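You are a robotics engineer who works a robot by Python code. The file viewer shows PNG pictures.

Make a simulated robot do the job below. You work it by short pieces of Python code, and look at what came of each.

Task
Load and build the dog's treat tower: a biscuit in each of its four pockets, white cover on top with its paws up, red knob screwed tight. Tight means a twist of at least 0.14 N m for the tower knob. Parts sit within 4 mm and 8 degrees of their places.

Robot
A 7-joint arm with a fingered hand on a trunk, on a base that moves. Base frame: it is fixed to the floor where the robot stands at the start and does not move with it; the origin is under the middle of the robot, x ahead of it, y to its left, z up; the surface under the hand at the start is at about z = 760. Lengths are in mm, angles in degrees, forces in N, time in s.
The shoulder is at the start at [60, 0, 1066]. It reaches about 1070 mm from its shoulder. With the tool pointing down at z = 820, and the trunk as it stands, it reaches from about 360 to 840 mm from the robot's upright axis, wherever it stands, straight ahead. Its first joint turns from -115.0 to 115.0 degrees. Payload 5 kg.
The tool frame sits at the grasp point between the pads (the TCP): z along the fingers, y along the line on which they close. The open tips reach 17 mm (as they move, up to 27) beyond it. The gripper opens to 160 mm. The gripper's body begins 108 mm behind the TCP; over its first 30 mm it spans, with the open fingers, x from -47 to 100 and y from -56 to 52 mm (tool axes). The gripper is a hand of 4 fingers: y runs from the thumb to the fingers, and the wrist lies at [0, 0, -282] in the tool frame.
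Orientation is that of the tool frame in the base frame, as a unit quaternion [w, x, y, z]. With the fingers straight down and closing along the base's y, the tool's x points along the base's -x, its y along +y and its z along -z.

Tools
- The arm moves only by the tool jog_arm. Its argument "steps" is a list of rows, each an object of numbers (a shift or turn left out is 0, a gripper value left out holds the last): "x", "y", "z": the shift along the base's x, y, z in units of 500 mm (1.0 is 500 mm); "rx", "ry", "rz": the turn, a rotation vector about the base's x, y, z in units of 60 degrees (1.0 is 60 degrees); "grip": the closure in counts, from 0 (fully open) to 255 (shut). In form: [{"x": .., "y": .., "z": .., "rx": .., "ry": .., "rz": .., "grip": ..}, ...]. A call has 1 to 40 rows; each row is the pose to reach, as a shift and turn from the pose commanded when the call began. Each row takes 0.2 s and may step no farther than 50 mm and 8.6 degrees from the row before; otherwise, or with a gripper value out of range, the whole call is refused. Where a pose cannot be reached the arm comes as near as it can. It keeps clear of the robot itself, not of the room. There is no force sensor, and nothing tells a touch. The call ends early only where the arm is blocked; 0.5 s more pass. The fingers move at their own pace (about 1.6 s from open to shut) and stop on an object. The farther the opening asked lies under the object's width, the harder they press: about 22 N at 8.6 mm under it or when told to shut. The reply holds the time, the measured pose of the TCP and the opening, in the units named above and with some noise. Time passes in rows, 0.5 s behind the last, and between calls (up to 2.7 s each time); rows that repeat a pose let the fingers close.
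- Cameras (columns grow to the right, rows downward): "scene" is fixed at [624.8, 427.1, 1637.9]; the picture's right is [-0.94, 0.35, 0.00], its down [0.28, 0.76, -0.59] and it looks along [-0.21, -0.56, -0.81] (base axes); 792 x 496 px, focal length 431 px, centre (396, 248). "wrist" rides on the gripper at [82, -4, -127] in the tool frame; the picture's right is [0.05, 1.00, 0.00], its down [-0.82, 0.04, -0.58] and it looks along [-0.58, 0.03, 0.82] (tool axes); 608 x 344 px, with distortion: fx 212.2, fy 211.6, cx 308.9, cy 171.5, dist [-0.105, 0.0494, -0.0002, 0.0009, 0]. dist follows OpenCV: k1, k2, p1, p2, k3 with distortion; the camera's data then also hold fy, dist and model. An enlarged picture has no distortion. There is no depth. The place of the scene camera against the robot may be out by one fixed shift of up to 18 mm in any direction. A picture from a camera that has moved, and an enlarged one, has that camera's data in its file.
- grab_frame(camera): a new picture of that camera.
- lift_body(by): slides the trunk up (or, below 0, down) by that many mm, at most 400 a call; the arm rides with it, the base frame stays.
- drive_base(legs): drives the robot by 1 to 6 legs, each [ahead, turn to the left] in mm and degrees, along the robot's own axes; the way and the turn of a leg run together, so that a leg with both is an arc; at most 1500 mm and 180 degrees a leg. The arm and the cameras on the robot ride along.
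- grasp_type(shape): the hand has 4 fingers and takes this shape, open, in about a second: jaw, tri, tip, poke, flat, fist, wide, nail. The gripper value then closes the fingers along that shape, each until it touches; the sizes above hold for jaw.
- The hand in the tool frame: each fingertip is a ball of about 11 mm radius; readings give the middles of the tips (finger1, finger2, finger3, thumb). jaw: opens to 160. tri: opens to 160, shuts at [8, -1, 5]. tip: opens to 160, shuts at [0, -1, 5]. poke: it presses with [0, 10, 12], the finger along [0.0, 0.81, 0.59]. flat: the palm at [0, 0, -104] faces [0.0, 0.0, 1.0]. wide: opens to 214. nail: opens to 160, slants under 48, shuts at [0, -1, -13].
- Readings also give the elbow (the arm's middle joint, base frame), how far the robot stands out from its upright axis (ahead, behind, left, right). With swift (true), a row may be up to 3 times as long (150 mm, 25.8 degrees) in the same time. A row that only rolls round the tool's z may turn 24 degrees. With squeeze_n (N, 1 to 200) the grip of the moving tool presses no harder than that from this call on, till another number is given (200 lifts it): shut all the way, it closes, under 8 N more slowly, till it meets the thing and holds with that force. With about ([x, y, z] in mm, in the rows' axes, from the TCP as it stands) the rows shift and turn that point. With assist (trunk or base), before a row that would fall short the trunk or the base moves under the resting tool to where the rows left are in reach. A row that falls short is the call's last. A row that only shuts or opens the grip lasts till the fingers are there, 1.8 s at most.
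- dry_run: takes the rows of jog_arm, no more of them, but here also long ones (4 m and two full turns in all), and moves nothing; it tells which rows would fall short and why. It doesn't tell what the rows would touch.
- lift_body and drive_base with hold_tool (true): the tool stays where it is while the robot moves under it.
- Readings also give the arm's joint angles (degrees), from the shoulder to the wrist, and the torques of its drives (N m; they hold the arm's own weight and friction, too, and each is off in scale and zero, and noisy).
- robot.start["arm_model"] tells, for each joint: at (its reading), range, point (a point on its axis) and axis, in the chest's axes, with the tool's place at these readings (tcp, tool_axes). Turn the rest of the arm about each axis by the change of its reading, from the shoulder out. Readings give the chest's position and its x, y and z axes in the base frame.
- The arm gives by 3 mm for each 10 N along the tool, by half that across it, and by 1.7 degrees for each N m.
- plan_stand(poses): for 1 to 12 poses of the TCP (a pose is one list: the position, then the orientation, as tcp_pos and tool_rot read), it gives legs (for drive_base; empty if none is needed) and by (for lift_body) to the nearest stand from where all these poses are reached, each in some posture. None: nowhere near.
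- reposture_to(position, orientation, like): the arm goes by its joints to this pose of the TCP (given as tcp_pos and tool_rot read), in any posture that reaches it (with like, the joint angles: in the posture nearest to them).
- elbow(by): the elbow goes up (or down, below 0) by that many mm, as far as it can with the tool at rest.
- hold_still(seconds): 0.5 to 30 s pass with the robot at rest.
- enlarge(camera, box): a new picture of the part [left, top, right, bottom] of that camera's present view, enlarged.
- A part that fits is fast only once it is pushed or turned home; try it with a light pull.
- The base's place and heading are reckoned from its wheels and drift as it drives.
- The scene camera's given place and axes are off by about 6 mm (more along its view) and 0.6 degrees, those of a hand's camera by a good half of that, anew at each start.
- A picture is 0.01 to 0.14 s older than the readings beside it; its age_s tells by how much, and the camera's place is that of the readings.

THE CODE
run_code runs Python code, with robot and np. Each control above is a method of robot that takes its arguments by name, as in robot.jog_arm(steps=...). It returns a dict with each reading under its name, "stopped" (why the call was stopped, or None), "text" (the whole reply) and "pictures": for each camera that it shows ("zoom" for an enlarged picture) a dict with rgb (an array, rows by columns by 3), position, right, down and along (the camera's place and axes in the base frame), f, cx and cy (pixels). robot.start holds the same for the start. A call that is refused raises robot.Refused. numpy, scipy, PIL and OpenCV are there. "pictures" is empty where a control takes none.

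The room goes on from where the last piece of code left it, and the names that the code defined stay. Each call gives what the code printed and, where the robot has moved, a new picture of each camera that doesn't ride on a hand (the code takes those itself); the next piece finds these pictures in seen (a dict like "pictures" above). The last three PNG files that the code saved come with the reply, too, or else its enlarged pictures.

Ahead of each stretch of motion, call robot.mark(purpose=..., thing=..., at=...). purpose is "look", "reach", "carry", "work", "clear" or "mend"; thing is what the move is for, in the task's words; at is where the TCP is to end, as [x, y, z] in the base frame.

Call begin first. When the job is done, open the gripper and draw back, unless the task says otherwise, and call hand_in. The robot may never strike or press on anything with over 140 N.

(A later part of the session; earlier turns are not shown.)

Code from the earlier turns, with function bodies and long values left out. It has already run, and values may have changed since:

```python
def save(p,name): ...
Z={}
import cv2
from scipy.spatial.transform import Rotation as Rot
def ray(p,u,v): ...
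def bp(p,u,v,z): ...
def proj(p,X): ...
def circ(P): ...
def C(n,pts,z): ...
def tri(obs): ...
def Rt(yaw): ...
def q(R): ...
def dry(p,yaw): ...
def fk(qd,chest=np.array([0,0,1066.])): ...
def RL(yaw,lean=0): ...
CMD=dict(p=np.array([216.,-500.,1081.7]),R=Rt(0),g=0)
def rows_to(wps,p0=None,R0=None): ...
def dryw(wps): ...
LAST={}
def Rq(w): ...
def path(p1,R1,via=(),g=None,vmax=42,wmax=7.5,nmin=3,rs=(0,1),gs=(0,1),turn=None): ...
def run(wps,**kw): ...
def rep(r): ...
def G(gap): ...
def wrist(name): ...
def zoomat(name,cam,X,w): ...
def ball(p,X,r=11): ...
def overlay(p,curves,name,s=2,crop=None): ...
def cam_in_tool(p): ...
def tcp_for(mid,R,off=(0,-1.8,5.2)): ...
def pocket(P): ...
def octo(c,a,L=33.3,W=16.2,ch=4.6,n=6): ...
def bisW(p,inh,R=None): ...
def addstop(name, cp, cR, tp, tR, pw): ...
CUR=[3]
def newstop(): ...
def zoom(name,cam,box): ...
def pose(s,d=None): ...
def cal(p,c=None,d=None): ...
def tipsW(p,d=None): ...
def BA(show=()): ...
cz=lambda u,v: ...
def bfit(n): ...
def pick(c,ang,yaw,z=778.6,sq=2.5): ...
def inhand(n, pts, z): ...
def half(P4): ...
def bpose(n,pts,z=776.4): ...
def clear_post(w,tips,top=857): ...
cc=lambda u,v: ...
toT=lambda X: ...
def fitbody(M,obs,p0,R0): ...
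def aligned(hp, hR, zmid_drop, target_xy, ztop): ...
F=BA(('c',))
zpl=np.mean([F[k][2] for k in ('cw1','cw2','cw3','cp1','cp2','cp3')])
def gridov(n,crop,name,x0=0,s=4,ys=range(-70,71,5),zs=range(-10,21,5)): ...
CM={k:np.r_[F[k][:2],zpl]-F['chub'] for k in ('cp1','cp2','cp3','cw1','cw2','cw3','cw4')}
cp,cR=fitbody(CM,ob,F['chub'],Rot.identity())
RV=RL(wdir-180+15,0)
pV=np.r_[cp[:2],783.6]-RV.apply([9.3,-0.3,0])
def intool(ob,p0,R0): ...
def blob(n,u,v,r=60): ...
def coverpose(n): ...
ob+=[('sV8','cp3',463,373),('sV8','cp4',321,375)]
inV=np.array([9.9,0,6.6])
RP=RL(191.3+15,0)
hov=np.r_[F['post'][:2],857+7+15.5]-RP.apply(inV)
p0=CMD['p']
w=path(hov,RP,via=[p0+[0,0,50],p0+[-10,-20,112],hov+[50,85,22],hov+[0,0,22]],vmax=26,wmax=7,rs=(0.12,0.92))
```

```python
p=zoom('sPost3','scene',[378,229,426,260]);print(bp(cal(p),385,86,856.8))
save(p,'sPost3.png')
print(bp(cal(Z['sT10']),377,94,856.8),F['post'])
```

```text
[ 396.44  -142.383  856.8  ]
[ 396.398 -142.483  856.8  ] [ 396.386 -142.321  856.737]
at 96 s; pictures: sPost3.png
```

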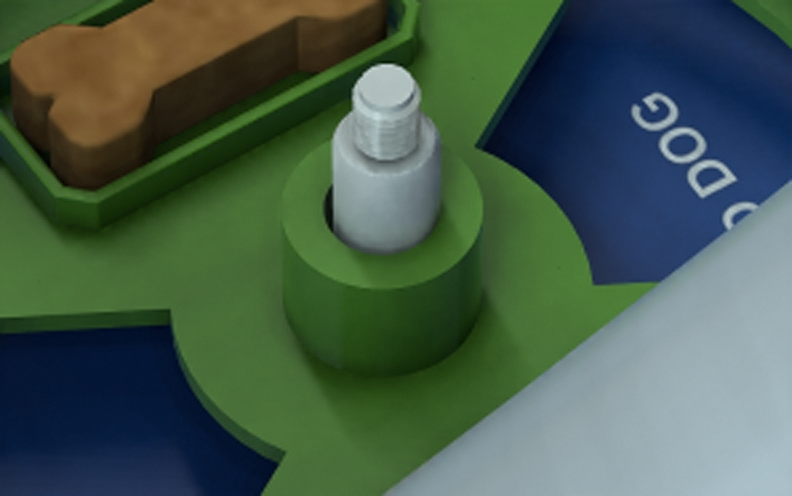

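```python
run(w);newstop()
zoom('zV9','wrist',[235,85,395,190]);zoom('zV9w','wrist',[160,0,480,230]);zoomat('sV9','scene',(396,-142,870),125);print(blob('zV9',246,321))
```

```text
t 101.5 stopped None tcp [ 387.8 -145.9  885.8] err [ 0.289  0.807 -0.3  ] rot err [-0.086 -0.138 -0.062] gap 0.1
  tips [[30.2, 1.5, 4.4], [0.7, 8.6, 5.8], [-29.5, 94.0, 5.7], [0.4, -10.0, 3.2]] 
  q [-15.8, 7.6, -41.4, 134.9, -4.2, 45.8, 20.4] tau [-0.1, -17.12, -1.07, -11.43, -0.09, -0.06, -0.05] chest [0.4, -0.1, 1066.3]
None
at 102 s; pictures: scene, zV9.png, zV9w.png, sV9.png
```

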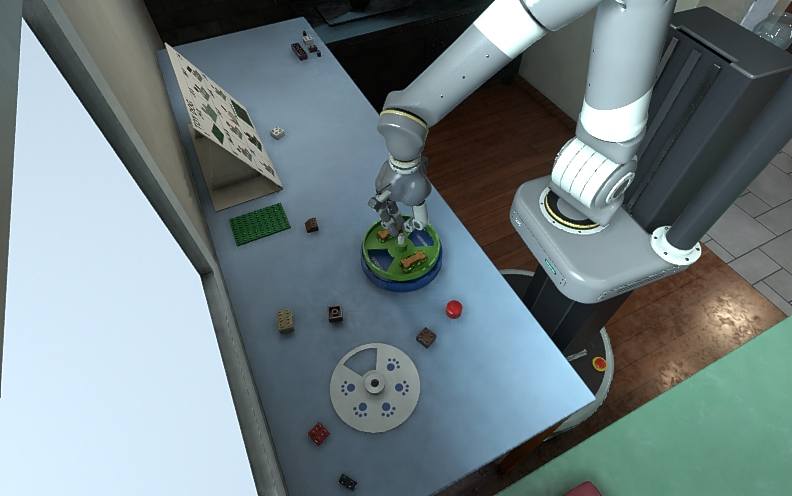

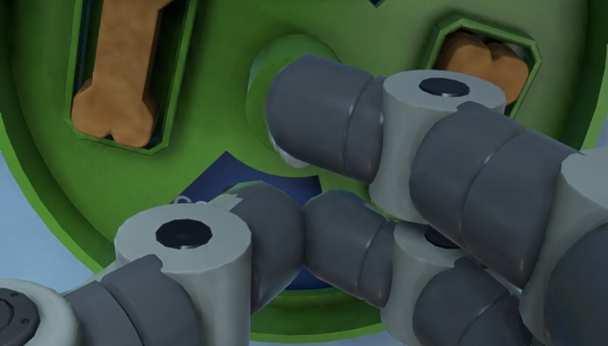

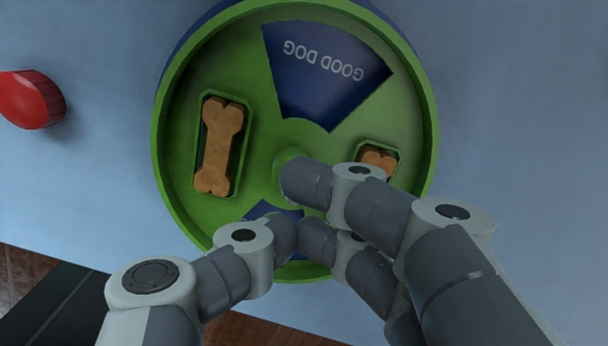

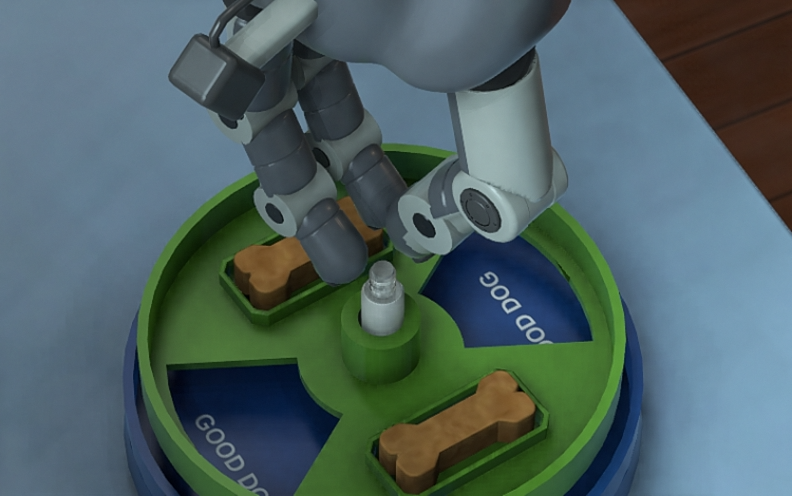

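```python
zoom('sV10','scene',[320,335,435,440])
def paws(n):
    im=np.asarray(Z[n]['rgb']).astype(float);m=((im[...,2]-im[...,0])>0.42*im[...,2]).astype('uint8')
    k,lab,st,ce=cv2.connectedComponentsWithStats(m)
    return [(tuple((ce[i]+0.5).round(1)),int(st[i,4])) for i in range(1,k) if 500<st[i,4]<9000 and st[i,4]>0.7*st[i,2]*st[i,3]]
print(paws('sV10'),paws('cover'))
```

```text
[((np.float64(458.5), np.float64(151.7)), 1029), ((np.float64(498.0), np.float64(248.0)), 1125), ((np.float64(270.8), np.float64(248.9)), 1122), ((np.float64(436.8), np.float64(339.1)), 1222), ((np.float64(326.7), np.float64(339.7)), 1222)] [((np.float64(466.3), np.float64(157.5)), 1019), ((np.float64(275.0), np.float64(247.5)), 1108), ((np.float64(502.1), np.float64(255.6)), 1119), ((np.float64(327.3), np.float64(340.5)), 1206), ((np.float64(437.3), np.float64(344.5)), 1208)]
at 102 s; pictures: sV10.png
```

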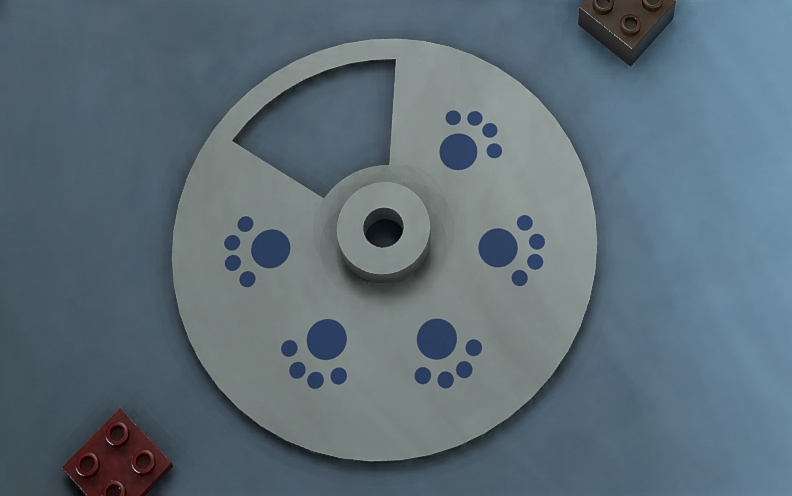

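```python
ob=[('sV10',k,*b) for k,b in dict(cp1=(458.5,151.7),cp2=(498,248),cp5=(270.8,248.9),cp3=(436.8,339.1),cp4=(326.7,339.7)).items()]
S10=cal(Z['sV10']);Pw=np.array([bp(S10,u,v,zpl) for _,_,u,v in ob])[:,:2];Pm=np.array([CM[k][:2] for _,k,_,_ in ob])
a_,b_=Pw-Pw.mean(0),Pm-Pm.mean(0);ang=np.arctan2((b_[:,0]*a_[:,1]-b_[:,1]*a_[:,0]).sum(),(a_*b_).sum());cR=Rot.from_euler('z',ang)
cp=np.r_[Pw.mean(0)-cR.apply(np.r_[Pm.mean(0),0])[:2],F['chub'][2]];wdir=274.7+np.degrees(ang);print(cp,wdir)
RV=RL(wdir+90,0)
mid=np.array([440,-70,885.])
w1=path(mid,RL(255),g=G(46),wmax=8.4,gs=(0,0.6))
print(dryw(w1+[(np.r_[cp[:2],860],RL(330)),(np.r_[cp[:2],820],RV),(np.r_[cp[:2],765],RV),(np.r_[cp[:2],880],RV),((396,-142,890),RL(281)),((396,-142,830),RL(281))]))
```

```text
[562.993 137.9   778.129] 277.11610677463824
every row is in reach
fingertips at the last pose, as now bent (base frame): [[393.0, -112.0, 826.0], [405.0, -140.0, 824.0], [494.0, -154.0, 825.0], [386.0, -144.0, 827.0]]
at 102 s; pictures: scene
```

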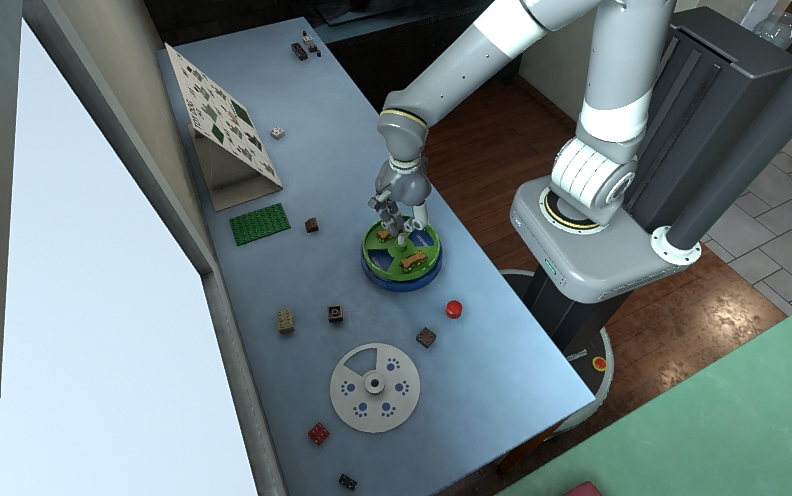

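```python
robot.mark(purpose='mend',thing='white cover',at=[float(cp[0]),float(cp[1]),775.0])
r=robot.grasp_type(shape='nail');LAST.update(r);CMD['g']=0;rep(r)
w1=path(mid,RL(252),g=G(46),wmax=8.4,gs=(0,0.3),nmin=8)
run(w1,squeeze_n=22);newstop()
zoom('zN','wrist',[215,110,415,225]);zoomat('sN','scene',mid,75)
```

```text
t 102.4 stopped None tcp [ 387.9 -145.8  885.9] err [ 0.389  0.907 -0.2  ] rot err [-0.197 -0.164 -0.062] gap 159.9
  tips [[30.3, 118.1, -10.7], [-0.2, 88.6, 7.3], [-29.7, 123.0, -13.9], [-0.6, -85.5, 7.0]] 
  q [-15.8, 7.6, -41.4, 134.9, -4.2, 45.8, 20.5] tau [0.26, -16.56, -0.95, -11.71, -0.06, -0.08, -0.06] chest [0.4, -0.1, 1066.3]
t 104.5 stopped None tcp [440.3 -69.8 885.6] err [0.3 0.2 0.6] rot err [-0.135  0.185  0.181] gap 53.5
  tips [[30.2, 124.2, -15.0], [-0.3, 32.8, -12.7], [-30.1, 123.4, -15.9], [0.2, -40.9, -5.9]] 
  q [-17.0, 10.8, -29.1, 130.3, -4.5, 47.3, -12.1] tau [0.26, -21.45, -0.93, -11.25, 0.11, -0.13, -0.05] chest [0.5, -0.1, 1066.3]
at 105 s; pictures: scene, zN.png, sN.png
```

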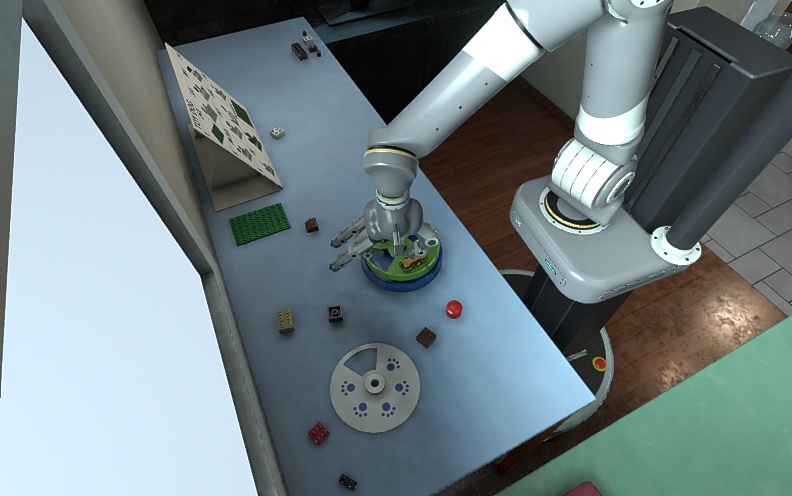

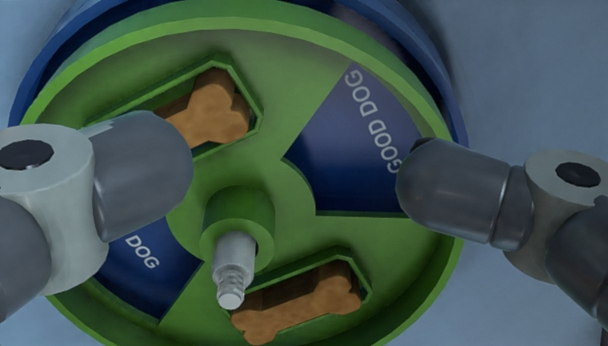

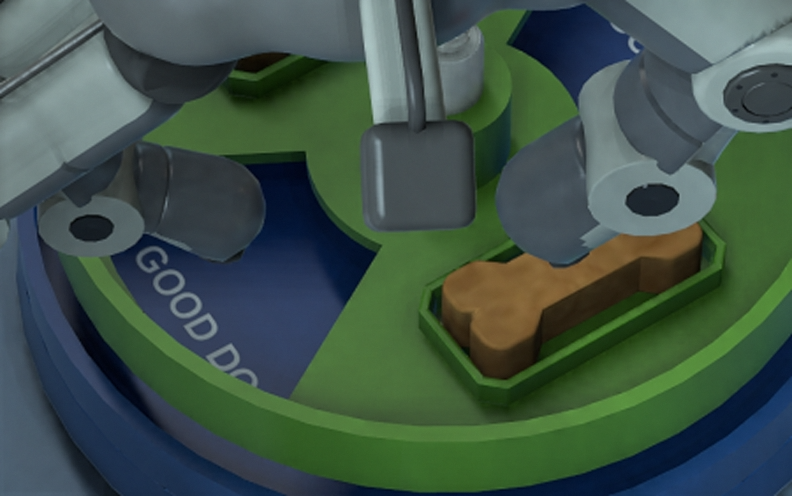

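```python
r=robot.grasp_type(shape='tip');LAST.update(r);CMD['g']=0
pV=np.r_[cp[:2],783.6]-RV.apply([0,0.3,0])
robot.mark(purpose='mend',thing='white cover',at=[float(v) for v in pV])
w=path(pV+[0,0,20],RV,via=[pV+[-25,-45,95]],g=G(50),wmax=8.4,gs=(0,0.3),rs=(0,0.95))
print(len(w),dryw(w+[(pV-[0,0,5],RV)]));print(np.array([np.r_[a,a+b.apply([30,124,-14]),a+b.apply([-30,124,-14])] for a,b,_ in w]).round())
```

```text
21 every row is in reach
fingertips at the last pose, as now bent (base frame): [[518.0, 257.0, 793.0], [553.0, 223.0, 772.0], [578.0, 264.0, 793.0], [575.0, 47.0, 774.0]]
[[ 441.  -69.  885.  568.  -77.  899.  550. -134.  899.]
 [ 443.  -65.  885.  570.  -69.  899.  555. -127.  899.]
 [ 447.  -59.  884.  574.  -56.  898.  562. -114.  898.]
 [ 452.  -51.  884.  579.  -37.  898.  571.  -97.  898.]
 [ 458.  -40.  883.  583.  -13.  897.  581.  -73.  897.]
 [ 466.  -26.  882.  587.   16.  896.  593.  -44.  896.]
 [ 475.  -11.  880.  589.   47.  894.  603.  -11.  894.]
 [ 485.    4.  877.  588.   78.  891.  611.   23.  891.]
 [ 494.   19.  875.  586.  108.  889.  616.   56.  889.]
 [ 503.   34.  871.  581.  135.  885.  618.   88.  885.]
 [ 511.   49.  866.  575.  160.  880.  618.  119.  880.]
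 [ 520.   64.  861.  567.  183.  875.  616.  148.  875.]
 [ 529.   78.  855.  558.  202.  869.  611.  175.  869.]
 [ 537.   92.  847.  548.  219.  861.  605.  200.  861.]
 [ 545.  106.  838.  538.  233.  852.  597.  222.  852.]
 [ 551.  117.  829.  528.  242.  843.  588.  239.  843.]
 [ 556.  125.  821.  520.  247.  835.  580.  250.  835.]
 [ 559.  131.  814.  514.  250.  828.  574.  258.  828.]
 [ 561.  135.  808.  516.  254.  822.  576.  261.  822.]
 [ 563.  137.  805.  518.  256.  819.  577.  264.  819.]
 [ 563.  138.  804.  518.  257.  818.  577.  264.  818.]]
at 106 s; pictures: scene
```

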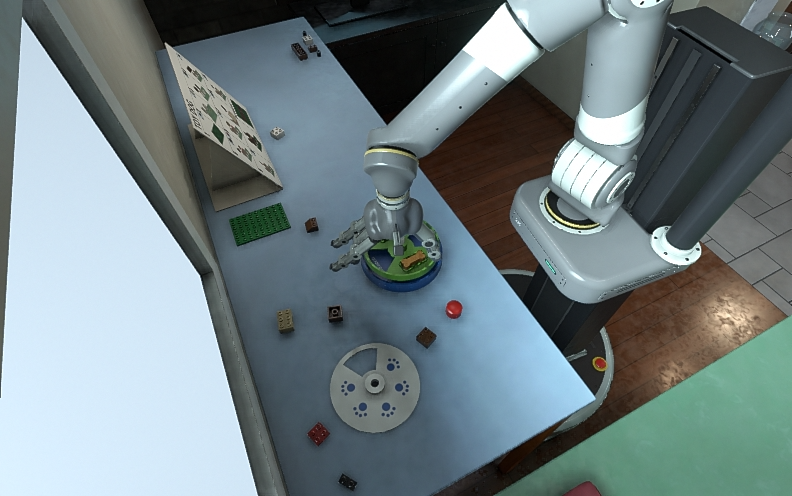

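```python
run(w);newstop()
zoom('zW','wrist',[235,85,395,190]);zoom('zWw','wrist',[160,0,480,230]);print(paws('zW'),paws('zWw'))
```

```text
t 110.1 stopped None tcp [564.3 137.2 803.4] err [ 1.269 -0.402 -0.2  ] rot err [-0.236  0.1   -0.006] gap 49.4
  tips [[30.5, 125.0, -15.4], [1.1, 34.8, 5.7], [-30.7, 122.1, -13.0], [0.4, -38.6, 4.3]] 
  q [-14.9, 33.4, 0.5, 107.8, -12.6, 45.3, -92.8] tau [0.11, -36.02, 0.12, -11.59, 0.14, -0.1, 0.0] chest [0.5, -0.0, 1066.2]
[((np.float64(228.8), np.float64(8.3)), 916), ((np.float64(423.5), np.float64(21.7)), 2946), ((np.float64(493.0), np.float64(9.9)), 537), ((np.float64(481.1), np.float64(174.7)), 2665), ((np.float64(229.3), np.float64(303.2)), 1790)] [((np.float64(263.0), np.float64(122.9)), 845), ((np.float64(350.6), np.float64(136.6)), 794), ((np.float64(375.8), np.float64(208.9)), 501)]
at 110 s; pictures: scene, zW.png, zWw.png
```

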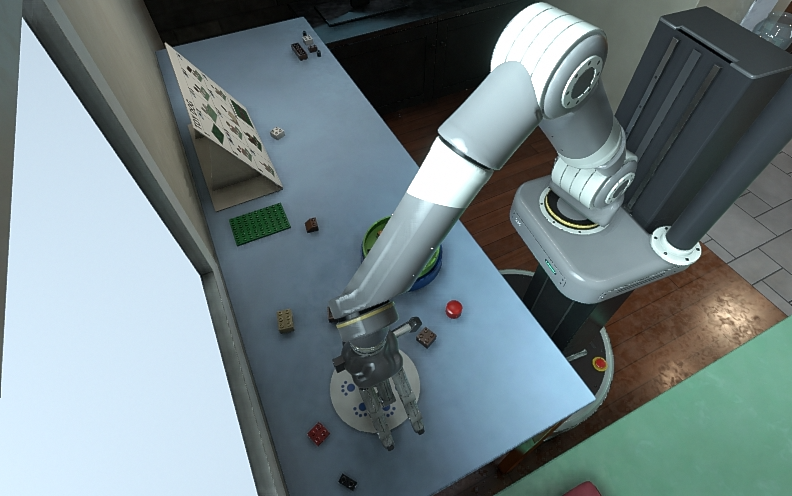

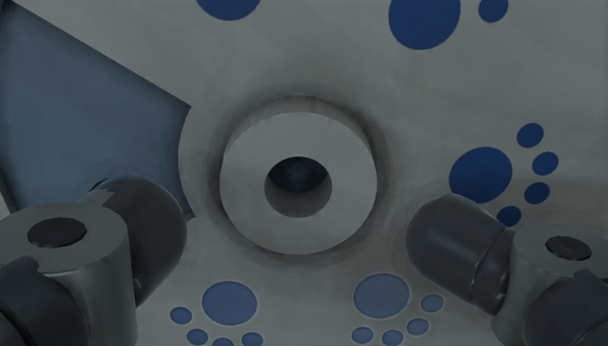

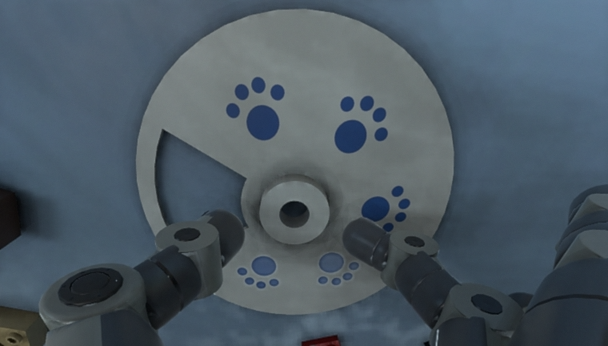

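```python
ob=[('zWw','cp1',263,122.9),('zWw','cp2',350.6,136.6),('zWw','cw4',163,128),('zW','hub',298,187),('zW','cp4',381,296),('zW','cp5',229.5,303.2),('zW','cw2',191,106),('zW','cw1',194,217)]
def intool2(ob):
    a,b=fitbody(CM,ob,cp+[0,0,0],cR);tp,R=pose(Z[ob[0][0]]['stop']);Rr=R.inv()*b
    wd=Rr.apply([np.cos(np.radians(274.7)),np.sin(np.radians(274.7)),0])
    return R.inv().apply(a-tp),Rr.apply([0,0,1]),wd
h,up,wd=intool2(ob);print(h,up,wd)
```

```text
rms 0.17685144903470934 max 0.5011885332722672 ('zW', 'cw1', 194, 217)
[ 0.866  0.425 26.301] [ 0.007 -0.011 -1.   ] [-0.002 -1.     0.011]
at 110 s; pictures: none, as the robot has not moved
```

```python
pV=CMD['p']+RV.apply([0.65,0,0])+[0,0,-20.3]
g=CMD['g']
w=[(pV+[0,0,z],RV,g) for z in (14,7,2,0)]+[(pV,RV,G(34))]*1+[(pV+[0,0,z],RV,G(34)) for z in (0,-1.2,-2.4,-3.4)]
run(w,squeeze_n=1.5);newstop()
zoom('zW2','wrist',[235,85,395,190]);zoom('zW2w','wrist',[160,0,480,230]);print(paws('zW2'),paws('zW2w'))
```

```text
t 113.0 stopped None tcp [561.9 137.7 781.7] err [-0.486  0.178  1.8  ] rot err [-0.236  0.1   -0.121] gap 38.3
  tips [[30.0, 118.3, -8.6], [-0.4, 29.0, 6.1], [-29.6, 117.6, -8.5], [-0.3, -30.7, 4.2]] 
  q [-14.8, 35.6, 0.7, 108.1, -11.9, 42.2, -91.7] tau [-0.44, -32.46, 0.89, -10.02, 0.05, -0.1, 0.03] chest [0.2, -0.1, 1066.2]
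[((np.float64(217.4), np.float64(22.4)), 3471), ((np.float64(437.8), np.float64(42.4)), 5137), ((np.float64(514.9), np.float64(37.0)), 847), ((np.float64(553.5), np.float64(175.5)), 590), ((np.float64(569.5), np.float64(205.5)), 545), ((np.float64(220.9), np.float64(339.3)), 664)] [((np.float64(258.1), np.float64(135.0)), 1055), ((np.float64(356.5), np.float64(150.1)), 983)]
at 113 s; pictures: scene, zW2.png, zW2w.png
```

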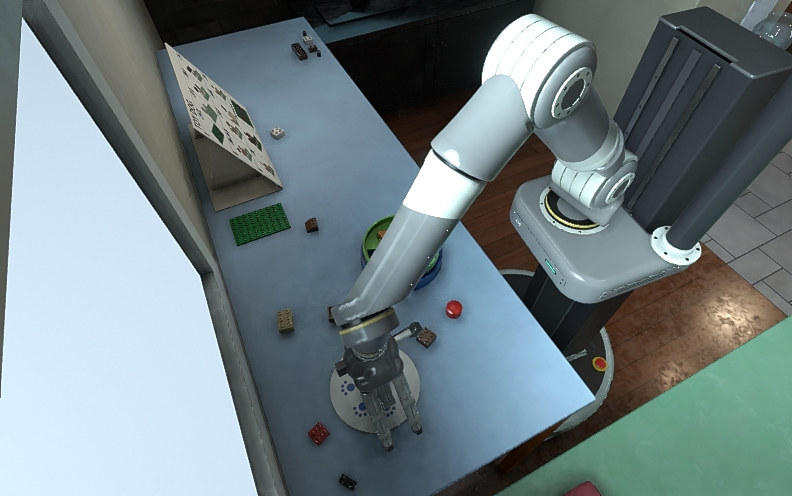

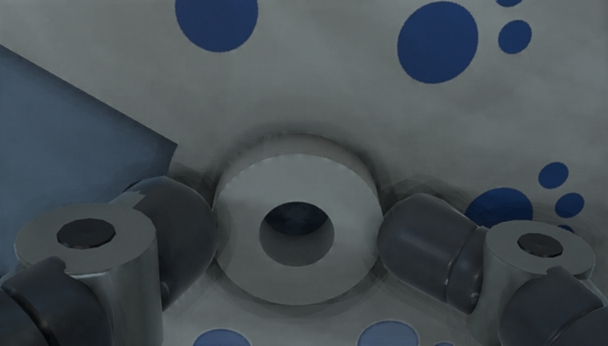

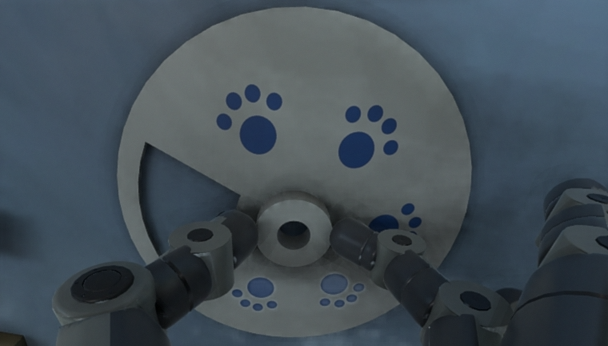

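```python
def blobs_all(n,lo=40):
    im=np.asarray(Z[n]['rgb']).astype(float);b=im[...,2]-im[...,0];m=(b>0.22*im[...,2]+6).astype('uint8')
    k,lab,st,ce=cv2.connectedComponentsWithStats(m)
    return [(ce[i]+0.5,int(st[i,4])) for i in range(1,k) if lo<st[i,4]<9000 and st[i,4]>0.65*st[i,2]*st[i,3] and st[i,0]>0 and st[i,1]>0 and st[i,1]+st[i,3]<m.shape[0]]
# model of all round marks on the cover, from the hover picture
pw=cal(Z['zWw']);ob=[('zWw','cp1',263,122.9),('zWw','cp2',350.6,136.6),('zWw','cw4',163,128),('zW','hub',298,187),('zW','cp4',381,296),('zW','cp5',229.5,303.2),('zW','cw2',191,106),('zW','cw1',194,217)]
Sc=cal(Z['cover']);im=np.asarray(Z['cover']['rgb']).astype(float);m=((im[...,2]-im[...,0])>0.42*im[...,2]).astype('uint8');k,lab,st,ce=cv2.connectedComponentsWithStats(m)
MK=[bp(Sc,*(ce[i]+0.5),zpl) for i in range(1,k) if 100<st[i,4]<2000 and st[i,4]>0.7*st[i,2]*st[i,3]]
MK=np.array([x for x in MK if np.linalg.norm(x[:2]-F['chub'][:2])<80])-F['chub'];print(len(MK))
for i,x in enumerate(MK): CM[f'm{i}']=x
def autocover(names,p0,R0,tol=7,extra=()):
    for it in range(2):
        ob=list(extra)
        for n in names:
            P=proj(cal(Z[n]),p0+R0.apply(MK));B=blobs_all(n)
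            for i,uv in enumerate(P):
                if not B: continue
                d=[np.linalg.norm(b[0]-uv) for b in B];j=int(np.argmin(d))
                if d[j]<(tol if it==0 else 2.5): ob.append((n,f'm{i}',*B[j][0]))
        p0,R0=fitbody(CM,ob,p0,R0)
    tp,R=pose(Z[names[0]]['stop']);print(len(ob),'hub in tool',R.inv().apply(p0-tp),'up',(R.inv()*R0).apply([0,0,1]),'world',p0)
    return p0,R0
c2p,c2R=autocover(['zW2w','zW2'],cp,cR)
_=autocover(['zWw','zW'],cp,cR)
```

```text
25
rms 0.3890074999288419 max 2.5781291980594365 ('zW2w', 'm16', np.float64(384.08090185676394), np.float64(223.42838196286473))
rms 0.07303257165762277 max 0.276229164606983 ('zW2', 'm9', np.float64(437.7676643303656), np.float64(42.435215002841446))
26 hub in tool [-0.214 -0.135  4.602] up [ 0.006 -0.004 -1.   ] world [562.875 136.773 776.38 ]
rms 0.11122534735155233 max 0.3790650055838685 ('zW', 'm16', np.float64(481.0917548340022), np.float64(174.7506384531193))
rms 0.11122534796037796 max 0.3790651290905609 ('zW', 'm16', np.float64(481.0917548340022), np.float64(174.7506384531193))
36 hub in tool [ 0.861  0.58  26.05 ] up [ 0.006 -0.003 -1.   ] world [562.636 138.018 777.707]
at 113 s; pictures: none, as the robot has not moved
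```

```python
p0=CMD['p'].copy()
run([(p0,RV,G(28))]*7+[(p0+[0,0,z],RV,G(28)) for z in (1.5,3.5,5.5,7)],squeeze_n=5);newstop()
zoom('zW3','wrist',[235,85,395,190]);zoom('zW3w','wrist',[160,0,480,230])
c3p,c3R=autocover(['zW3w','zW3'],c2p+[0,0,5],c2R,tol=9)
```

```text
t 115.6 stopped None tcp [562.5 138.3 786.4] err [ 0.114  0.778 -0.5  ] rot err [-0.236  0.1   -0.006] gap 35.8
  tips [[29.9, 101.4, 1.5], [0.0, 28.1, 6.1], [-30.0, 99.2, 2.1], [0.7, -29.3, 3.8]] 
  q [-14.9, 35.1, 0.7, 108.1, -12.1, 42.8, -91.7] tau [0.38, -38.01, 0.2, -11.83, -0.09, 0.1, -0.01] chest [0.5, 0.1, 1066.1]
rms 0.31988681523733936 max 2.2243116798336704 ('zW3w', 'm16', np.float64(382.9669926650367), np.float64(222.61980440097798))
rms 0.07159000813166948 max 0.18266050364730002 ('zW3w', 'm9', np.float64(355.5994094488189), np.float64(149.23622047244095))
25 hub in tool [-0.339 -0.139  6.064] up [ 0.005  0.002 -1.   ] world [562.865 138.031 780.649]
at 116 s; pictures: scene, zW3.png, zW3w.png
```

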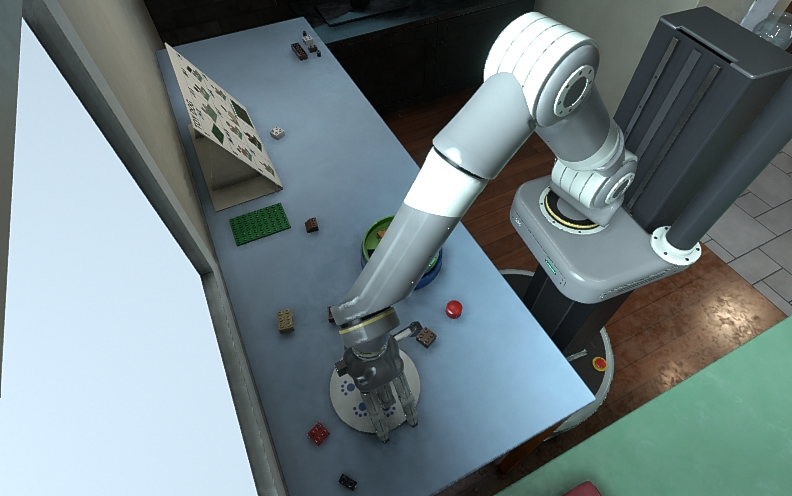

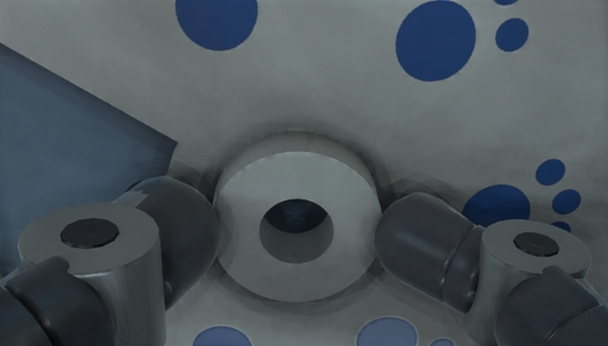

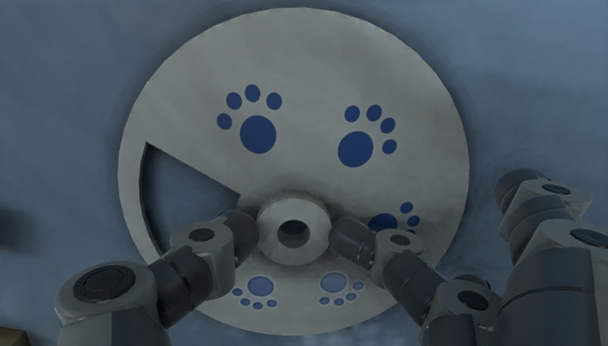

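```python
r=robot.hold_still(seconds=1.5);LAST.update(r);rep(r);newstop()
zoom('zW4','wrist',[235,85,395,190]);zoom('zW4w','wrist',[160,0,480,230])
c4p,c4R=autocover(['zW4w','zW4'],c3p,c3R,tol=9)
```

```text
t 117.1 stopped None tcp [562.7 138.  786.4] err [ 0.314  0.478 -0.5  ] rot err [-0.236  0.1   -0.121] gap 35.8
  tips [[29.9, 101.4, 1.5], [0.0, 28.1, 6.1], [-30.0, 99.2, 2.1], [0.7, -29.3, 3.8]] 
  q [-14.8, 35.1, 0.7, 108.1, -12.1, 42.8, -91.8] tau [0.11, -37.13, 0.33, -11.89, 0.03, -0.01, -0.01] chest [0.5, -0.0, 1066.2]
rms 0.32475422675599963 max 2.261058435363282 ('zW4w', 'm16', np.float64(382.9791154791155), np.float64(222.55651105651106))
rms 0.0709572280634693 max 0.18475327254916415 ('zW4w', 'm9', np.float64(355.56607495069034), np.float64(149.232741617357))
25 hub in tool [-0.348 -0.128  6.077] up [ 0.006  0.003 -1.   ] world [562.972 137.823 780.634]
at 117 s; pictures: scene, zW4.png, zW4w.png
```

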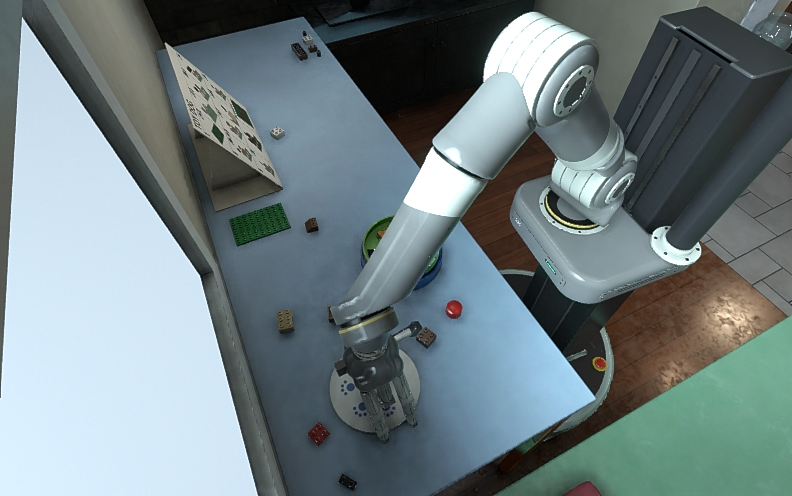

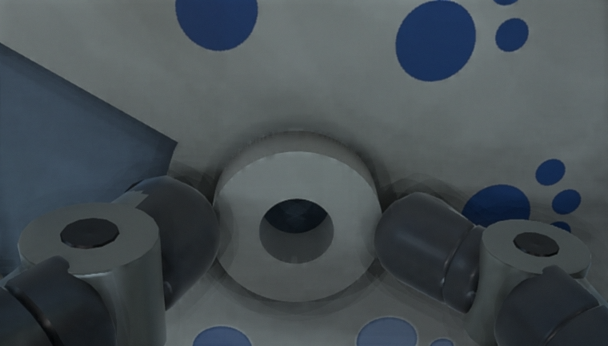

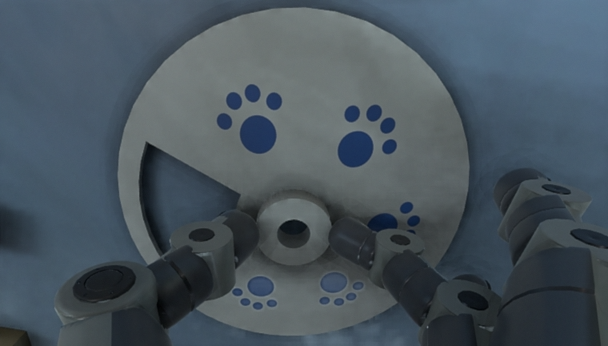

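```python
robot.mark(purpose='carry',thing='white cover',at=[396,-142,849])
p0=CMD['p'].copy();g=CMD['g']
run([(p0+[0,0,z],RV,g) for z in (1,3.5,7.5,13,19,24,27.5,29)]);newstop()
zoom('zW5','wrist',[235,85,395,190]);zoom('zW5w','wrist',[160,0,480,230])
c5p,c5R=autocover(['zW5w','zW5'],c4p+[0,0,29],c4R,tol=9)
```

```text
t 118.9 stopped None tcp [563.7 138.2 815.4] err [ 1.314  0.678 -0.5  ] rot err [-0.236  0.1   -0.121] gap 35.8
  tips [[29.9, 101.4, 1.5], [0.0, 28.1, 6.1], [-30.0, 99.2, 2.1], [0.7, -29.3, 3.8]] 
  q [-14.6, 32.1, 0.9, 107.9, -13.2, 46.6, -92.9] tau [0.12, -35.93, 0.31, -12.47, 0.04, 0.1, -0.09] chest [0.4, -0.0, 1066.2]
rms 0.322535999022008 max 2.255476444797355 ('zW5w', 'm16', np.float64(382.9987714987715), np.float64(222.504914004914))
rms 0.06257603822171945 max 0.1766757612039128 ('zW5w', 'm9', np.float64(355.743854473943), np.float64(149.2472959685349))
25 hub in tool [-0.331 -0.164  6.051] up [ 0.     0.002 -1.   ] world [563.312 137.548 809.441]
at 119 s; pictures: scene, zW5.png, zW5w.png
```

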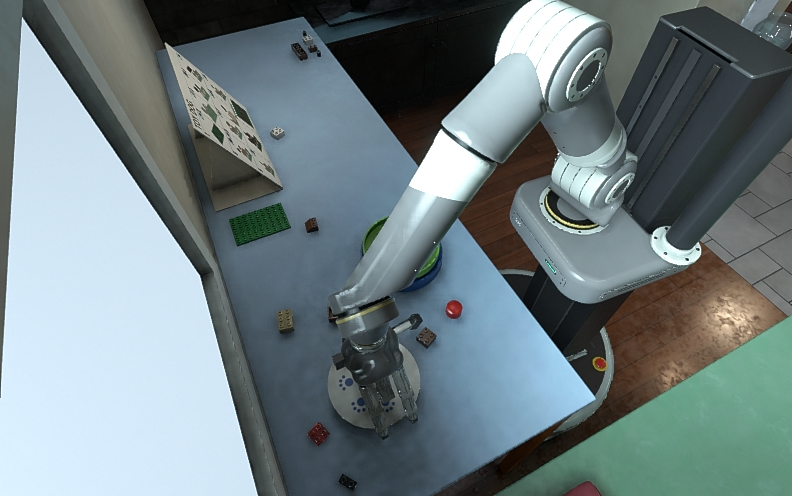

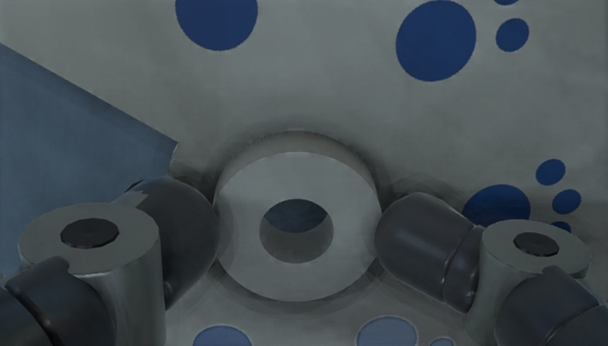

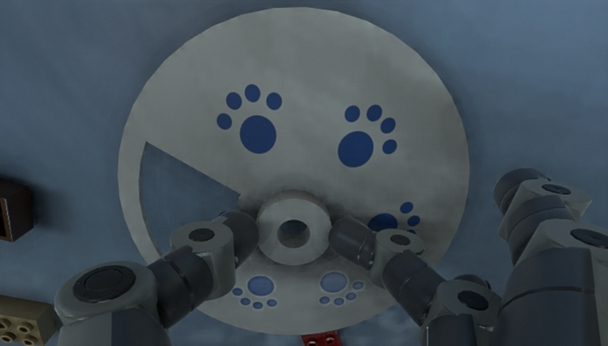

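```python
inV=np.array([-0.33,-0.15,6.05])
RP=RL(281.3,0)
hov=np.r_[F['post'][:2],857+6+15.6]-RP.apply(inV)
p0=CMD['p']
w=path(hov,RP,via=[p0+[0,0,30],p0+[-25,-45,80],hov+[45,75,13],hov+[0,0,13]],vmax=19,wmax=5,rs=(0.05,0.95))
print(len(w),dryw(w+[(hov-[0,0,40],RP)]));T=np.array([np.r_[a+b.apply(inV)-[0,0,15.6],np.linalg.norm((a+b.apply(inV)-F['post'])[:2])] for a,b,_ in w]);print(T.round())
print(np.linalg.norm(np.diff(T[:,:3],2,axis=0),axis=1).max()/0.04)
```

```text
28 every row is in reach
fingertips at the last pose, as now bent (base frame): [[490.0, -93.0, 843.0], [424.0, -137.0, 839.0], [501.0, -152.0, 843.0], [367.0, -148.0, 841.0]]
[[ 563.  137.  795.  325.]
 [ 563.  137.  799.  325.]
 [ 562.  137.  804.  325.]
 [ 562.  135.  812.  323.]
 [ 560.  132.  822.  320.]
 [ 557.  127.  833.  314.]
 [ 553.  119.  844.  305.]
 [ 546.  108.  855.  292.]
 [ 538.   93.  863.  275.]
 [ 529.   78.  868.  257.]
 [ 519.   62.  872.  238.]
 [ 509.   45.  874.  219.]
 [ 500.   29.  875.  200.]
 [ 490.   13.  875.  181.]
 [ 480.   -4.  875.  162.]
 [ 470.  -20.  875.  143.]
 [ 460.  -36.  876.  124.]
 [ 451.  -52.  876.  105.]
 [ 441.  -69.  876.   86.]
 [ 431.  -85.  876.   67.]
 [ 422.  -99.  876.   50.]
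 [ 415. -112.  876.   36.]
 [ 408. -122.  875.   23.]
 [ 403. -131.  873.   13.]
 [ 399. -137.  871.    6.]
 [ 397. -141.  867.    1.]
 [ 396. -142.  864.    0.]
 [ 396. -142.  863.    0.]]
133.4420326396439
at 119 s; pictures: scene
```

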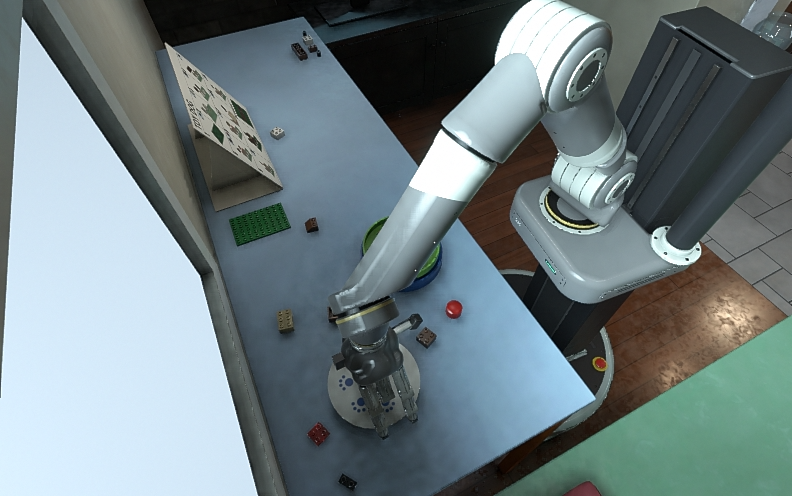

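```python
run(w);newstop()
zoom('zW6','wrist',[235,85,395,190]);zoom('zW6w','wrist',[160,0,480,230]);zoomat('sW6','scene',(396,-142,870),125)
```

```text
t 124.8 stopped None tcp [ 396.5 -142.5  885.7] err [ 0.032 -0.532  1.05 ] rot err [-0.161 -0.016  0.307] gap 35.5
  tips [[29.9, 101.4, 1.5], [0.0, 28.1, 6.1], [-30.0, 99.2, 2.1], [0.7, -29.3, 3.8]] 
  q [0.6, 7.4, -23.1, 133.8, -7.7, 45.8, -50.2] tau [-0.65, -20.48, -0.3, -11.59, 0.03, -0.09, 0.02] chest [0.4, -0.1, 1066.2]
at 125 s; pictures: scene, zW6.png, zW6w.png, sW6.png
```

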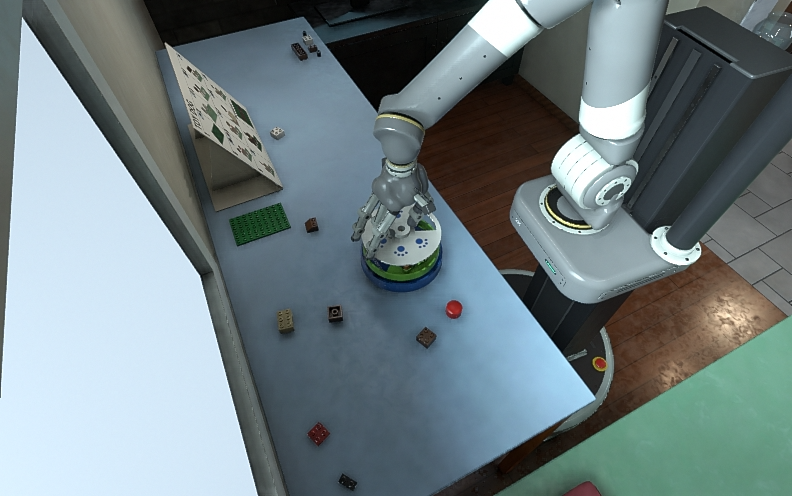

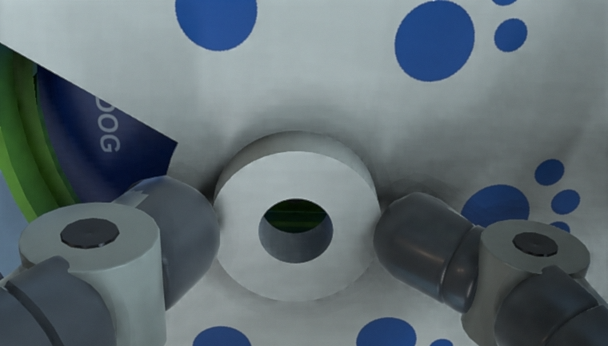

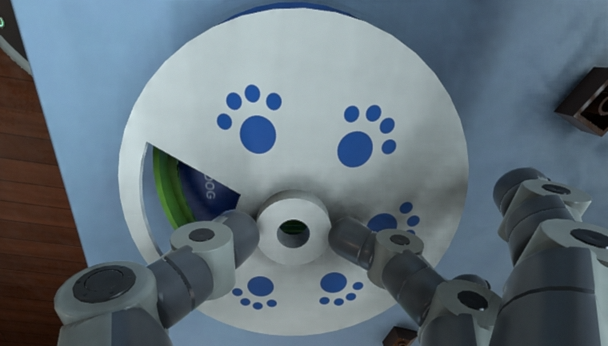

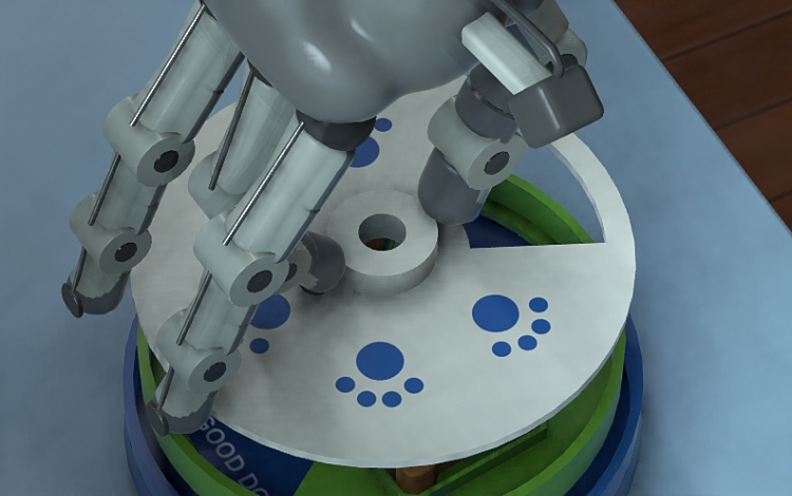

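```python
g0=np.r_[F['post'][:2],878.6];R0=Rot.from_euler('z',191.3-274.7,degrees=True)
tp,R=pose(CUR[0]);print('off',tp-CMD['p'])
a6,b6=autocover(['zW6w','zW6'],g0,R0,tol=9);print(b6.apply([0,0,1]))
a7,b7=autocover(['sW6'],a6,b6,tol=7,extra=[('sW6','hub',382,232.5),('sW6','cw2',471,248),('sW6','cw4',606,242)]);print(b7.apply([0,0,1]))
Ss=cal(Z['sW6']);print('scene hub at wrist height',bp(Ss,382,232.5,a6[2]),F['post'])
```

```text
off [ 0.184 -0.012  0.4  ]
rms 0.3160890370402527 max 2.2186716477554187 ('zW6w', 'm16', np.float64(382.40625), np.float64(222.6778846153846))
rms 0.06482454903068366 max 0.17470553146555493 ('zW6w', 'm9', np.float64(355.0433526011561), np.float64(149.32466281310212))
25 hub in tool [-0.452 -0.276  6.357] up [ 0.009  0.    -1.   ] world [ 396.468 -142.495  878.694]
[-0.001  0.012  1.   ]
rms 0.287092037531602 max 1.4005058577217862 ('sW6', 'm16', np.float64(271.43062438057484), np.float64(312.83795837462833))
rms 0.07536095711703343 max 0.2610423529327111 ('sW6', 'cw4', 606, 242)
15 hub in tool [-0.829 -0.524  7.559] up [ 0.007  0.004 -1.   ] world [ 396.299 -142.916  877.494]
[0.004 0.01  1.   ]
scene hub at wrist height [ 396.669 -141.908  878.694] [ 396.386 -142.321  856.737]
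at 125 s; pictures: none, as the robot has not moved
```

```python
hp=(a6+a7)/2;hp[2]=878.5
pa,Ra=aligned(hp,b6,0,F['post'][:2],839+15.6);print(pa-CMD['p'])
g=CMD['g']
run([(pa+[0,0,z],Ra,g) for z in (22,18,13,9,6,3,0)]);newstop()
zoom('zW7','wrist',[235,85,395,190]);zoom('zW7w','wrist',[160,0,480,230]);zoomat('sW7','scene',(396,-142,850),70)
a8,b8=autocover(['zW7w','zW7'],np.r_[F['post'][:2],854.6],b6,tol=9)
```

```text
[  0.009   0.314 -23.892]
t 126.6 stopped None tcp [ 397.5 -141.6  861. ] err [1.023 0.054 0.242] rot err [ 0.159 -0.142  0.144] gap 35.6
  tips [[29.9, 101.4, 1.5], [0.0, 28.1, 6.1], [-30.0, 99.2, 2.1], [0.7, -29.3, 3.8]] 
  q [2.3, 10.8, -22.3, 134.6, -2.6, 41.8, -53.1] tau [0.51, -20.87, -0.32, -10.74, 0.18, -0.05, -0.08] chest [0.4, -0.1, 1066.2]
rms 0.34506135734990734 max 2.4237776932790185 ('zW7w', 'm16', np.float64(382.00375939849624), np.float64(223.04887218045113))
rms 0.06950695000707306 max 0.17427793589087384 ('zW7w', 'm22', np.float64(351.0151515151515), np.float64(299.3787878787879))
25 hub in tool [-0.541 -0.41   6.56 ] up [ 0.05  -0.002 -0.999] world [ 396.487 -142.403  854.548]
at 127 s; pictures: scene, zW7.png, zW7w.png, sW7.png
```

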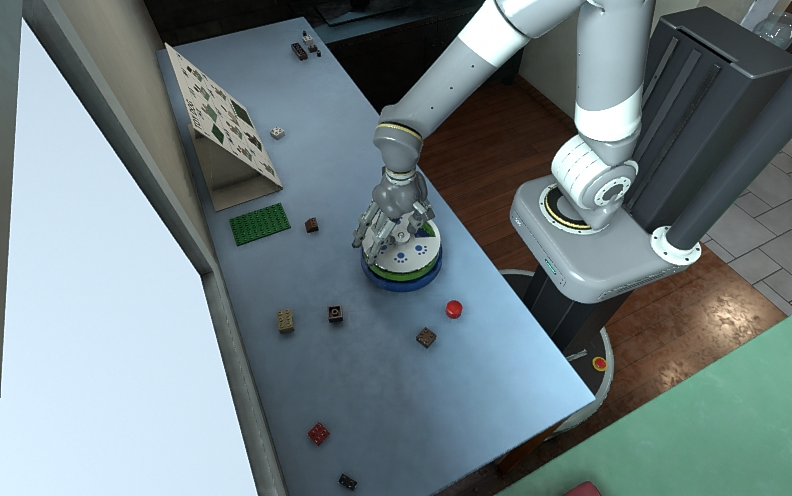

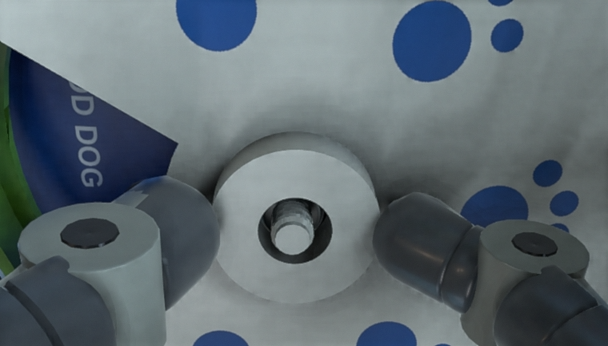

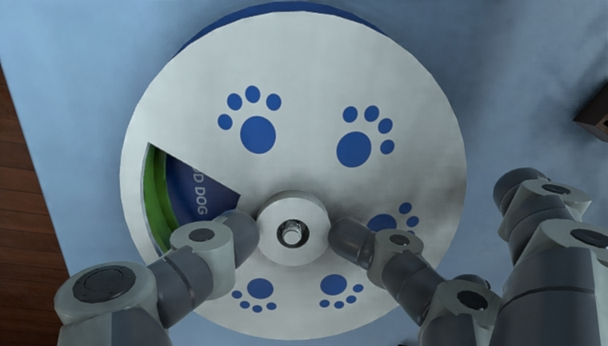

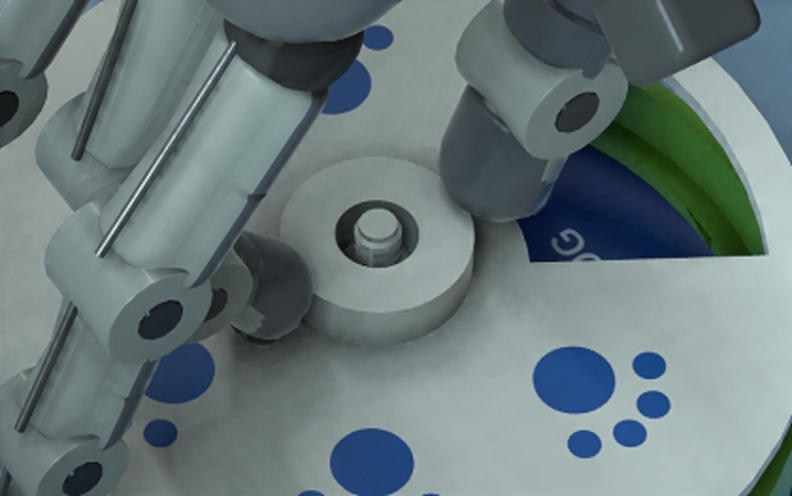

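```python
pb=pa+[-0.2,0,-12.2]
run([(pb+[0,0,z],Ra,g) for z in (9.5,6,3,1,0)]);newstop()
zoom('zW8','wrist',[235,85,395,190]);zoom('zW8w','wrist',[160,0,480,230])
a9,b9=autocover(['zW8w','zW8'],np.r_[F['post'][:2],842.6],b6,tol=9)
if abs(a9[2]-842.6)<1.5:
    robot.mark(purpose='clear',thing='white cover',at=[float(v) for v in pb+[0,0,45]])
    run([(pb,Ra,G(54))]);newstop()
    zoom('zW9','wrist',[235,85,395,190]);zoom('zW9w','wrist',[160,0,480,230]);zoomat('sW9','scene',(396,-142,840),70)
    a9,b9=autocover(['zW9w','zW9'],a9,b9,tol=9);print(b9.apply([0,0,1]))
```

```text
t 128.0 stopped None tcp [ 398.  -141.4  854.7] err [1.723 0.254 6.142] rot err [ 0.279 -0.537  0.142] gap 31.5
  tips [[29.9, 101.4, 1.5], [-0.4, 20.6, 3.8], [-30.0, 99.2, 2.1], [-0.1, -25.8, 3.3]] 
  q [-0.2, 12.0, -25.2, 134.8, 0.3, 40.2, -55.1] tau [0.75, -12.73, -1.47, -4.86, -0.65, -0.38, 0.07] chest [-0.2, 0.4, 1066.4]
rms 0.25857774522905536 max 1.28430450980149 ('zW8', 'm16', np.float64(481.01827111984284), np.float64(202.33339882121808))
rms 0.19797782084695995 max 1.1460763234332716 ('zW8w', 'm16', np.float64(375.67), np.float64(221.164))
27 hub in tool [-1.455 -2.126 10.663] up [ 0.015  0.014 -1.   ] world [ 395.65  -142.949  842.081]
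t 129.0 stopped None tcp [ 397.5 -143.1  847.7] err [ 1.223 -1.446 -0.858] rot err [ 0.014 -0.32   0.305] gap 56.0
  tips [[30.2, 125.0, -14.6], [0.3, 38.0, 5.9], [-30.1, 123.0, -14.4], [0.6, -41.0, 3.6]] 
  q [0.0, 12.9, -25.0, 135.0, 0.9, 39.4, -55.3] tau [0.11, -20.64, -0.59, -10.58, 0.06, -0.03, -0.01] chest [0.6, -0.2, 1066.2]
rms 0.06653357529079046 max 0.1794296309687622 ('zW9w', 'm9', np.float64(353.39059500959695), np.float64(149.43282149712093))
rms 0.06653357528180705 max 0.17942962165021803 ('zW9w', 'm9', np.float64(353.39059500959695), np.float64(149.43282149712093))
25 hub in tool [-0.492 -0.463  4.031] up [ 0.011  0.031 -0.999] world [ 396.186 -142.799  844.221]
[0.026 0.005 1.   ]
at 129 s; pictures: scene, zW9.png, zW9w.png, sW9.png
```

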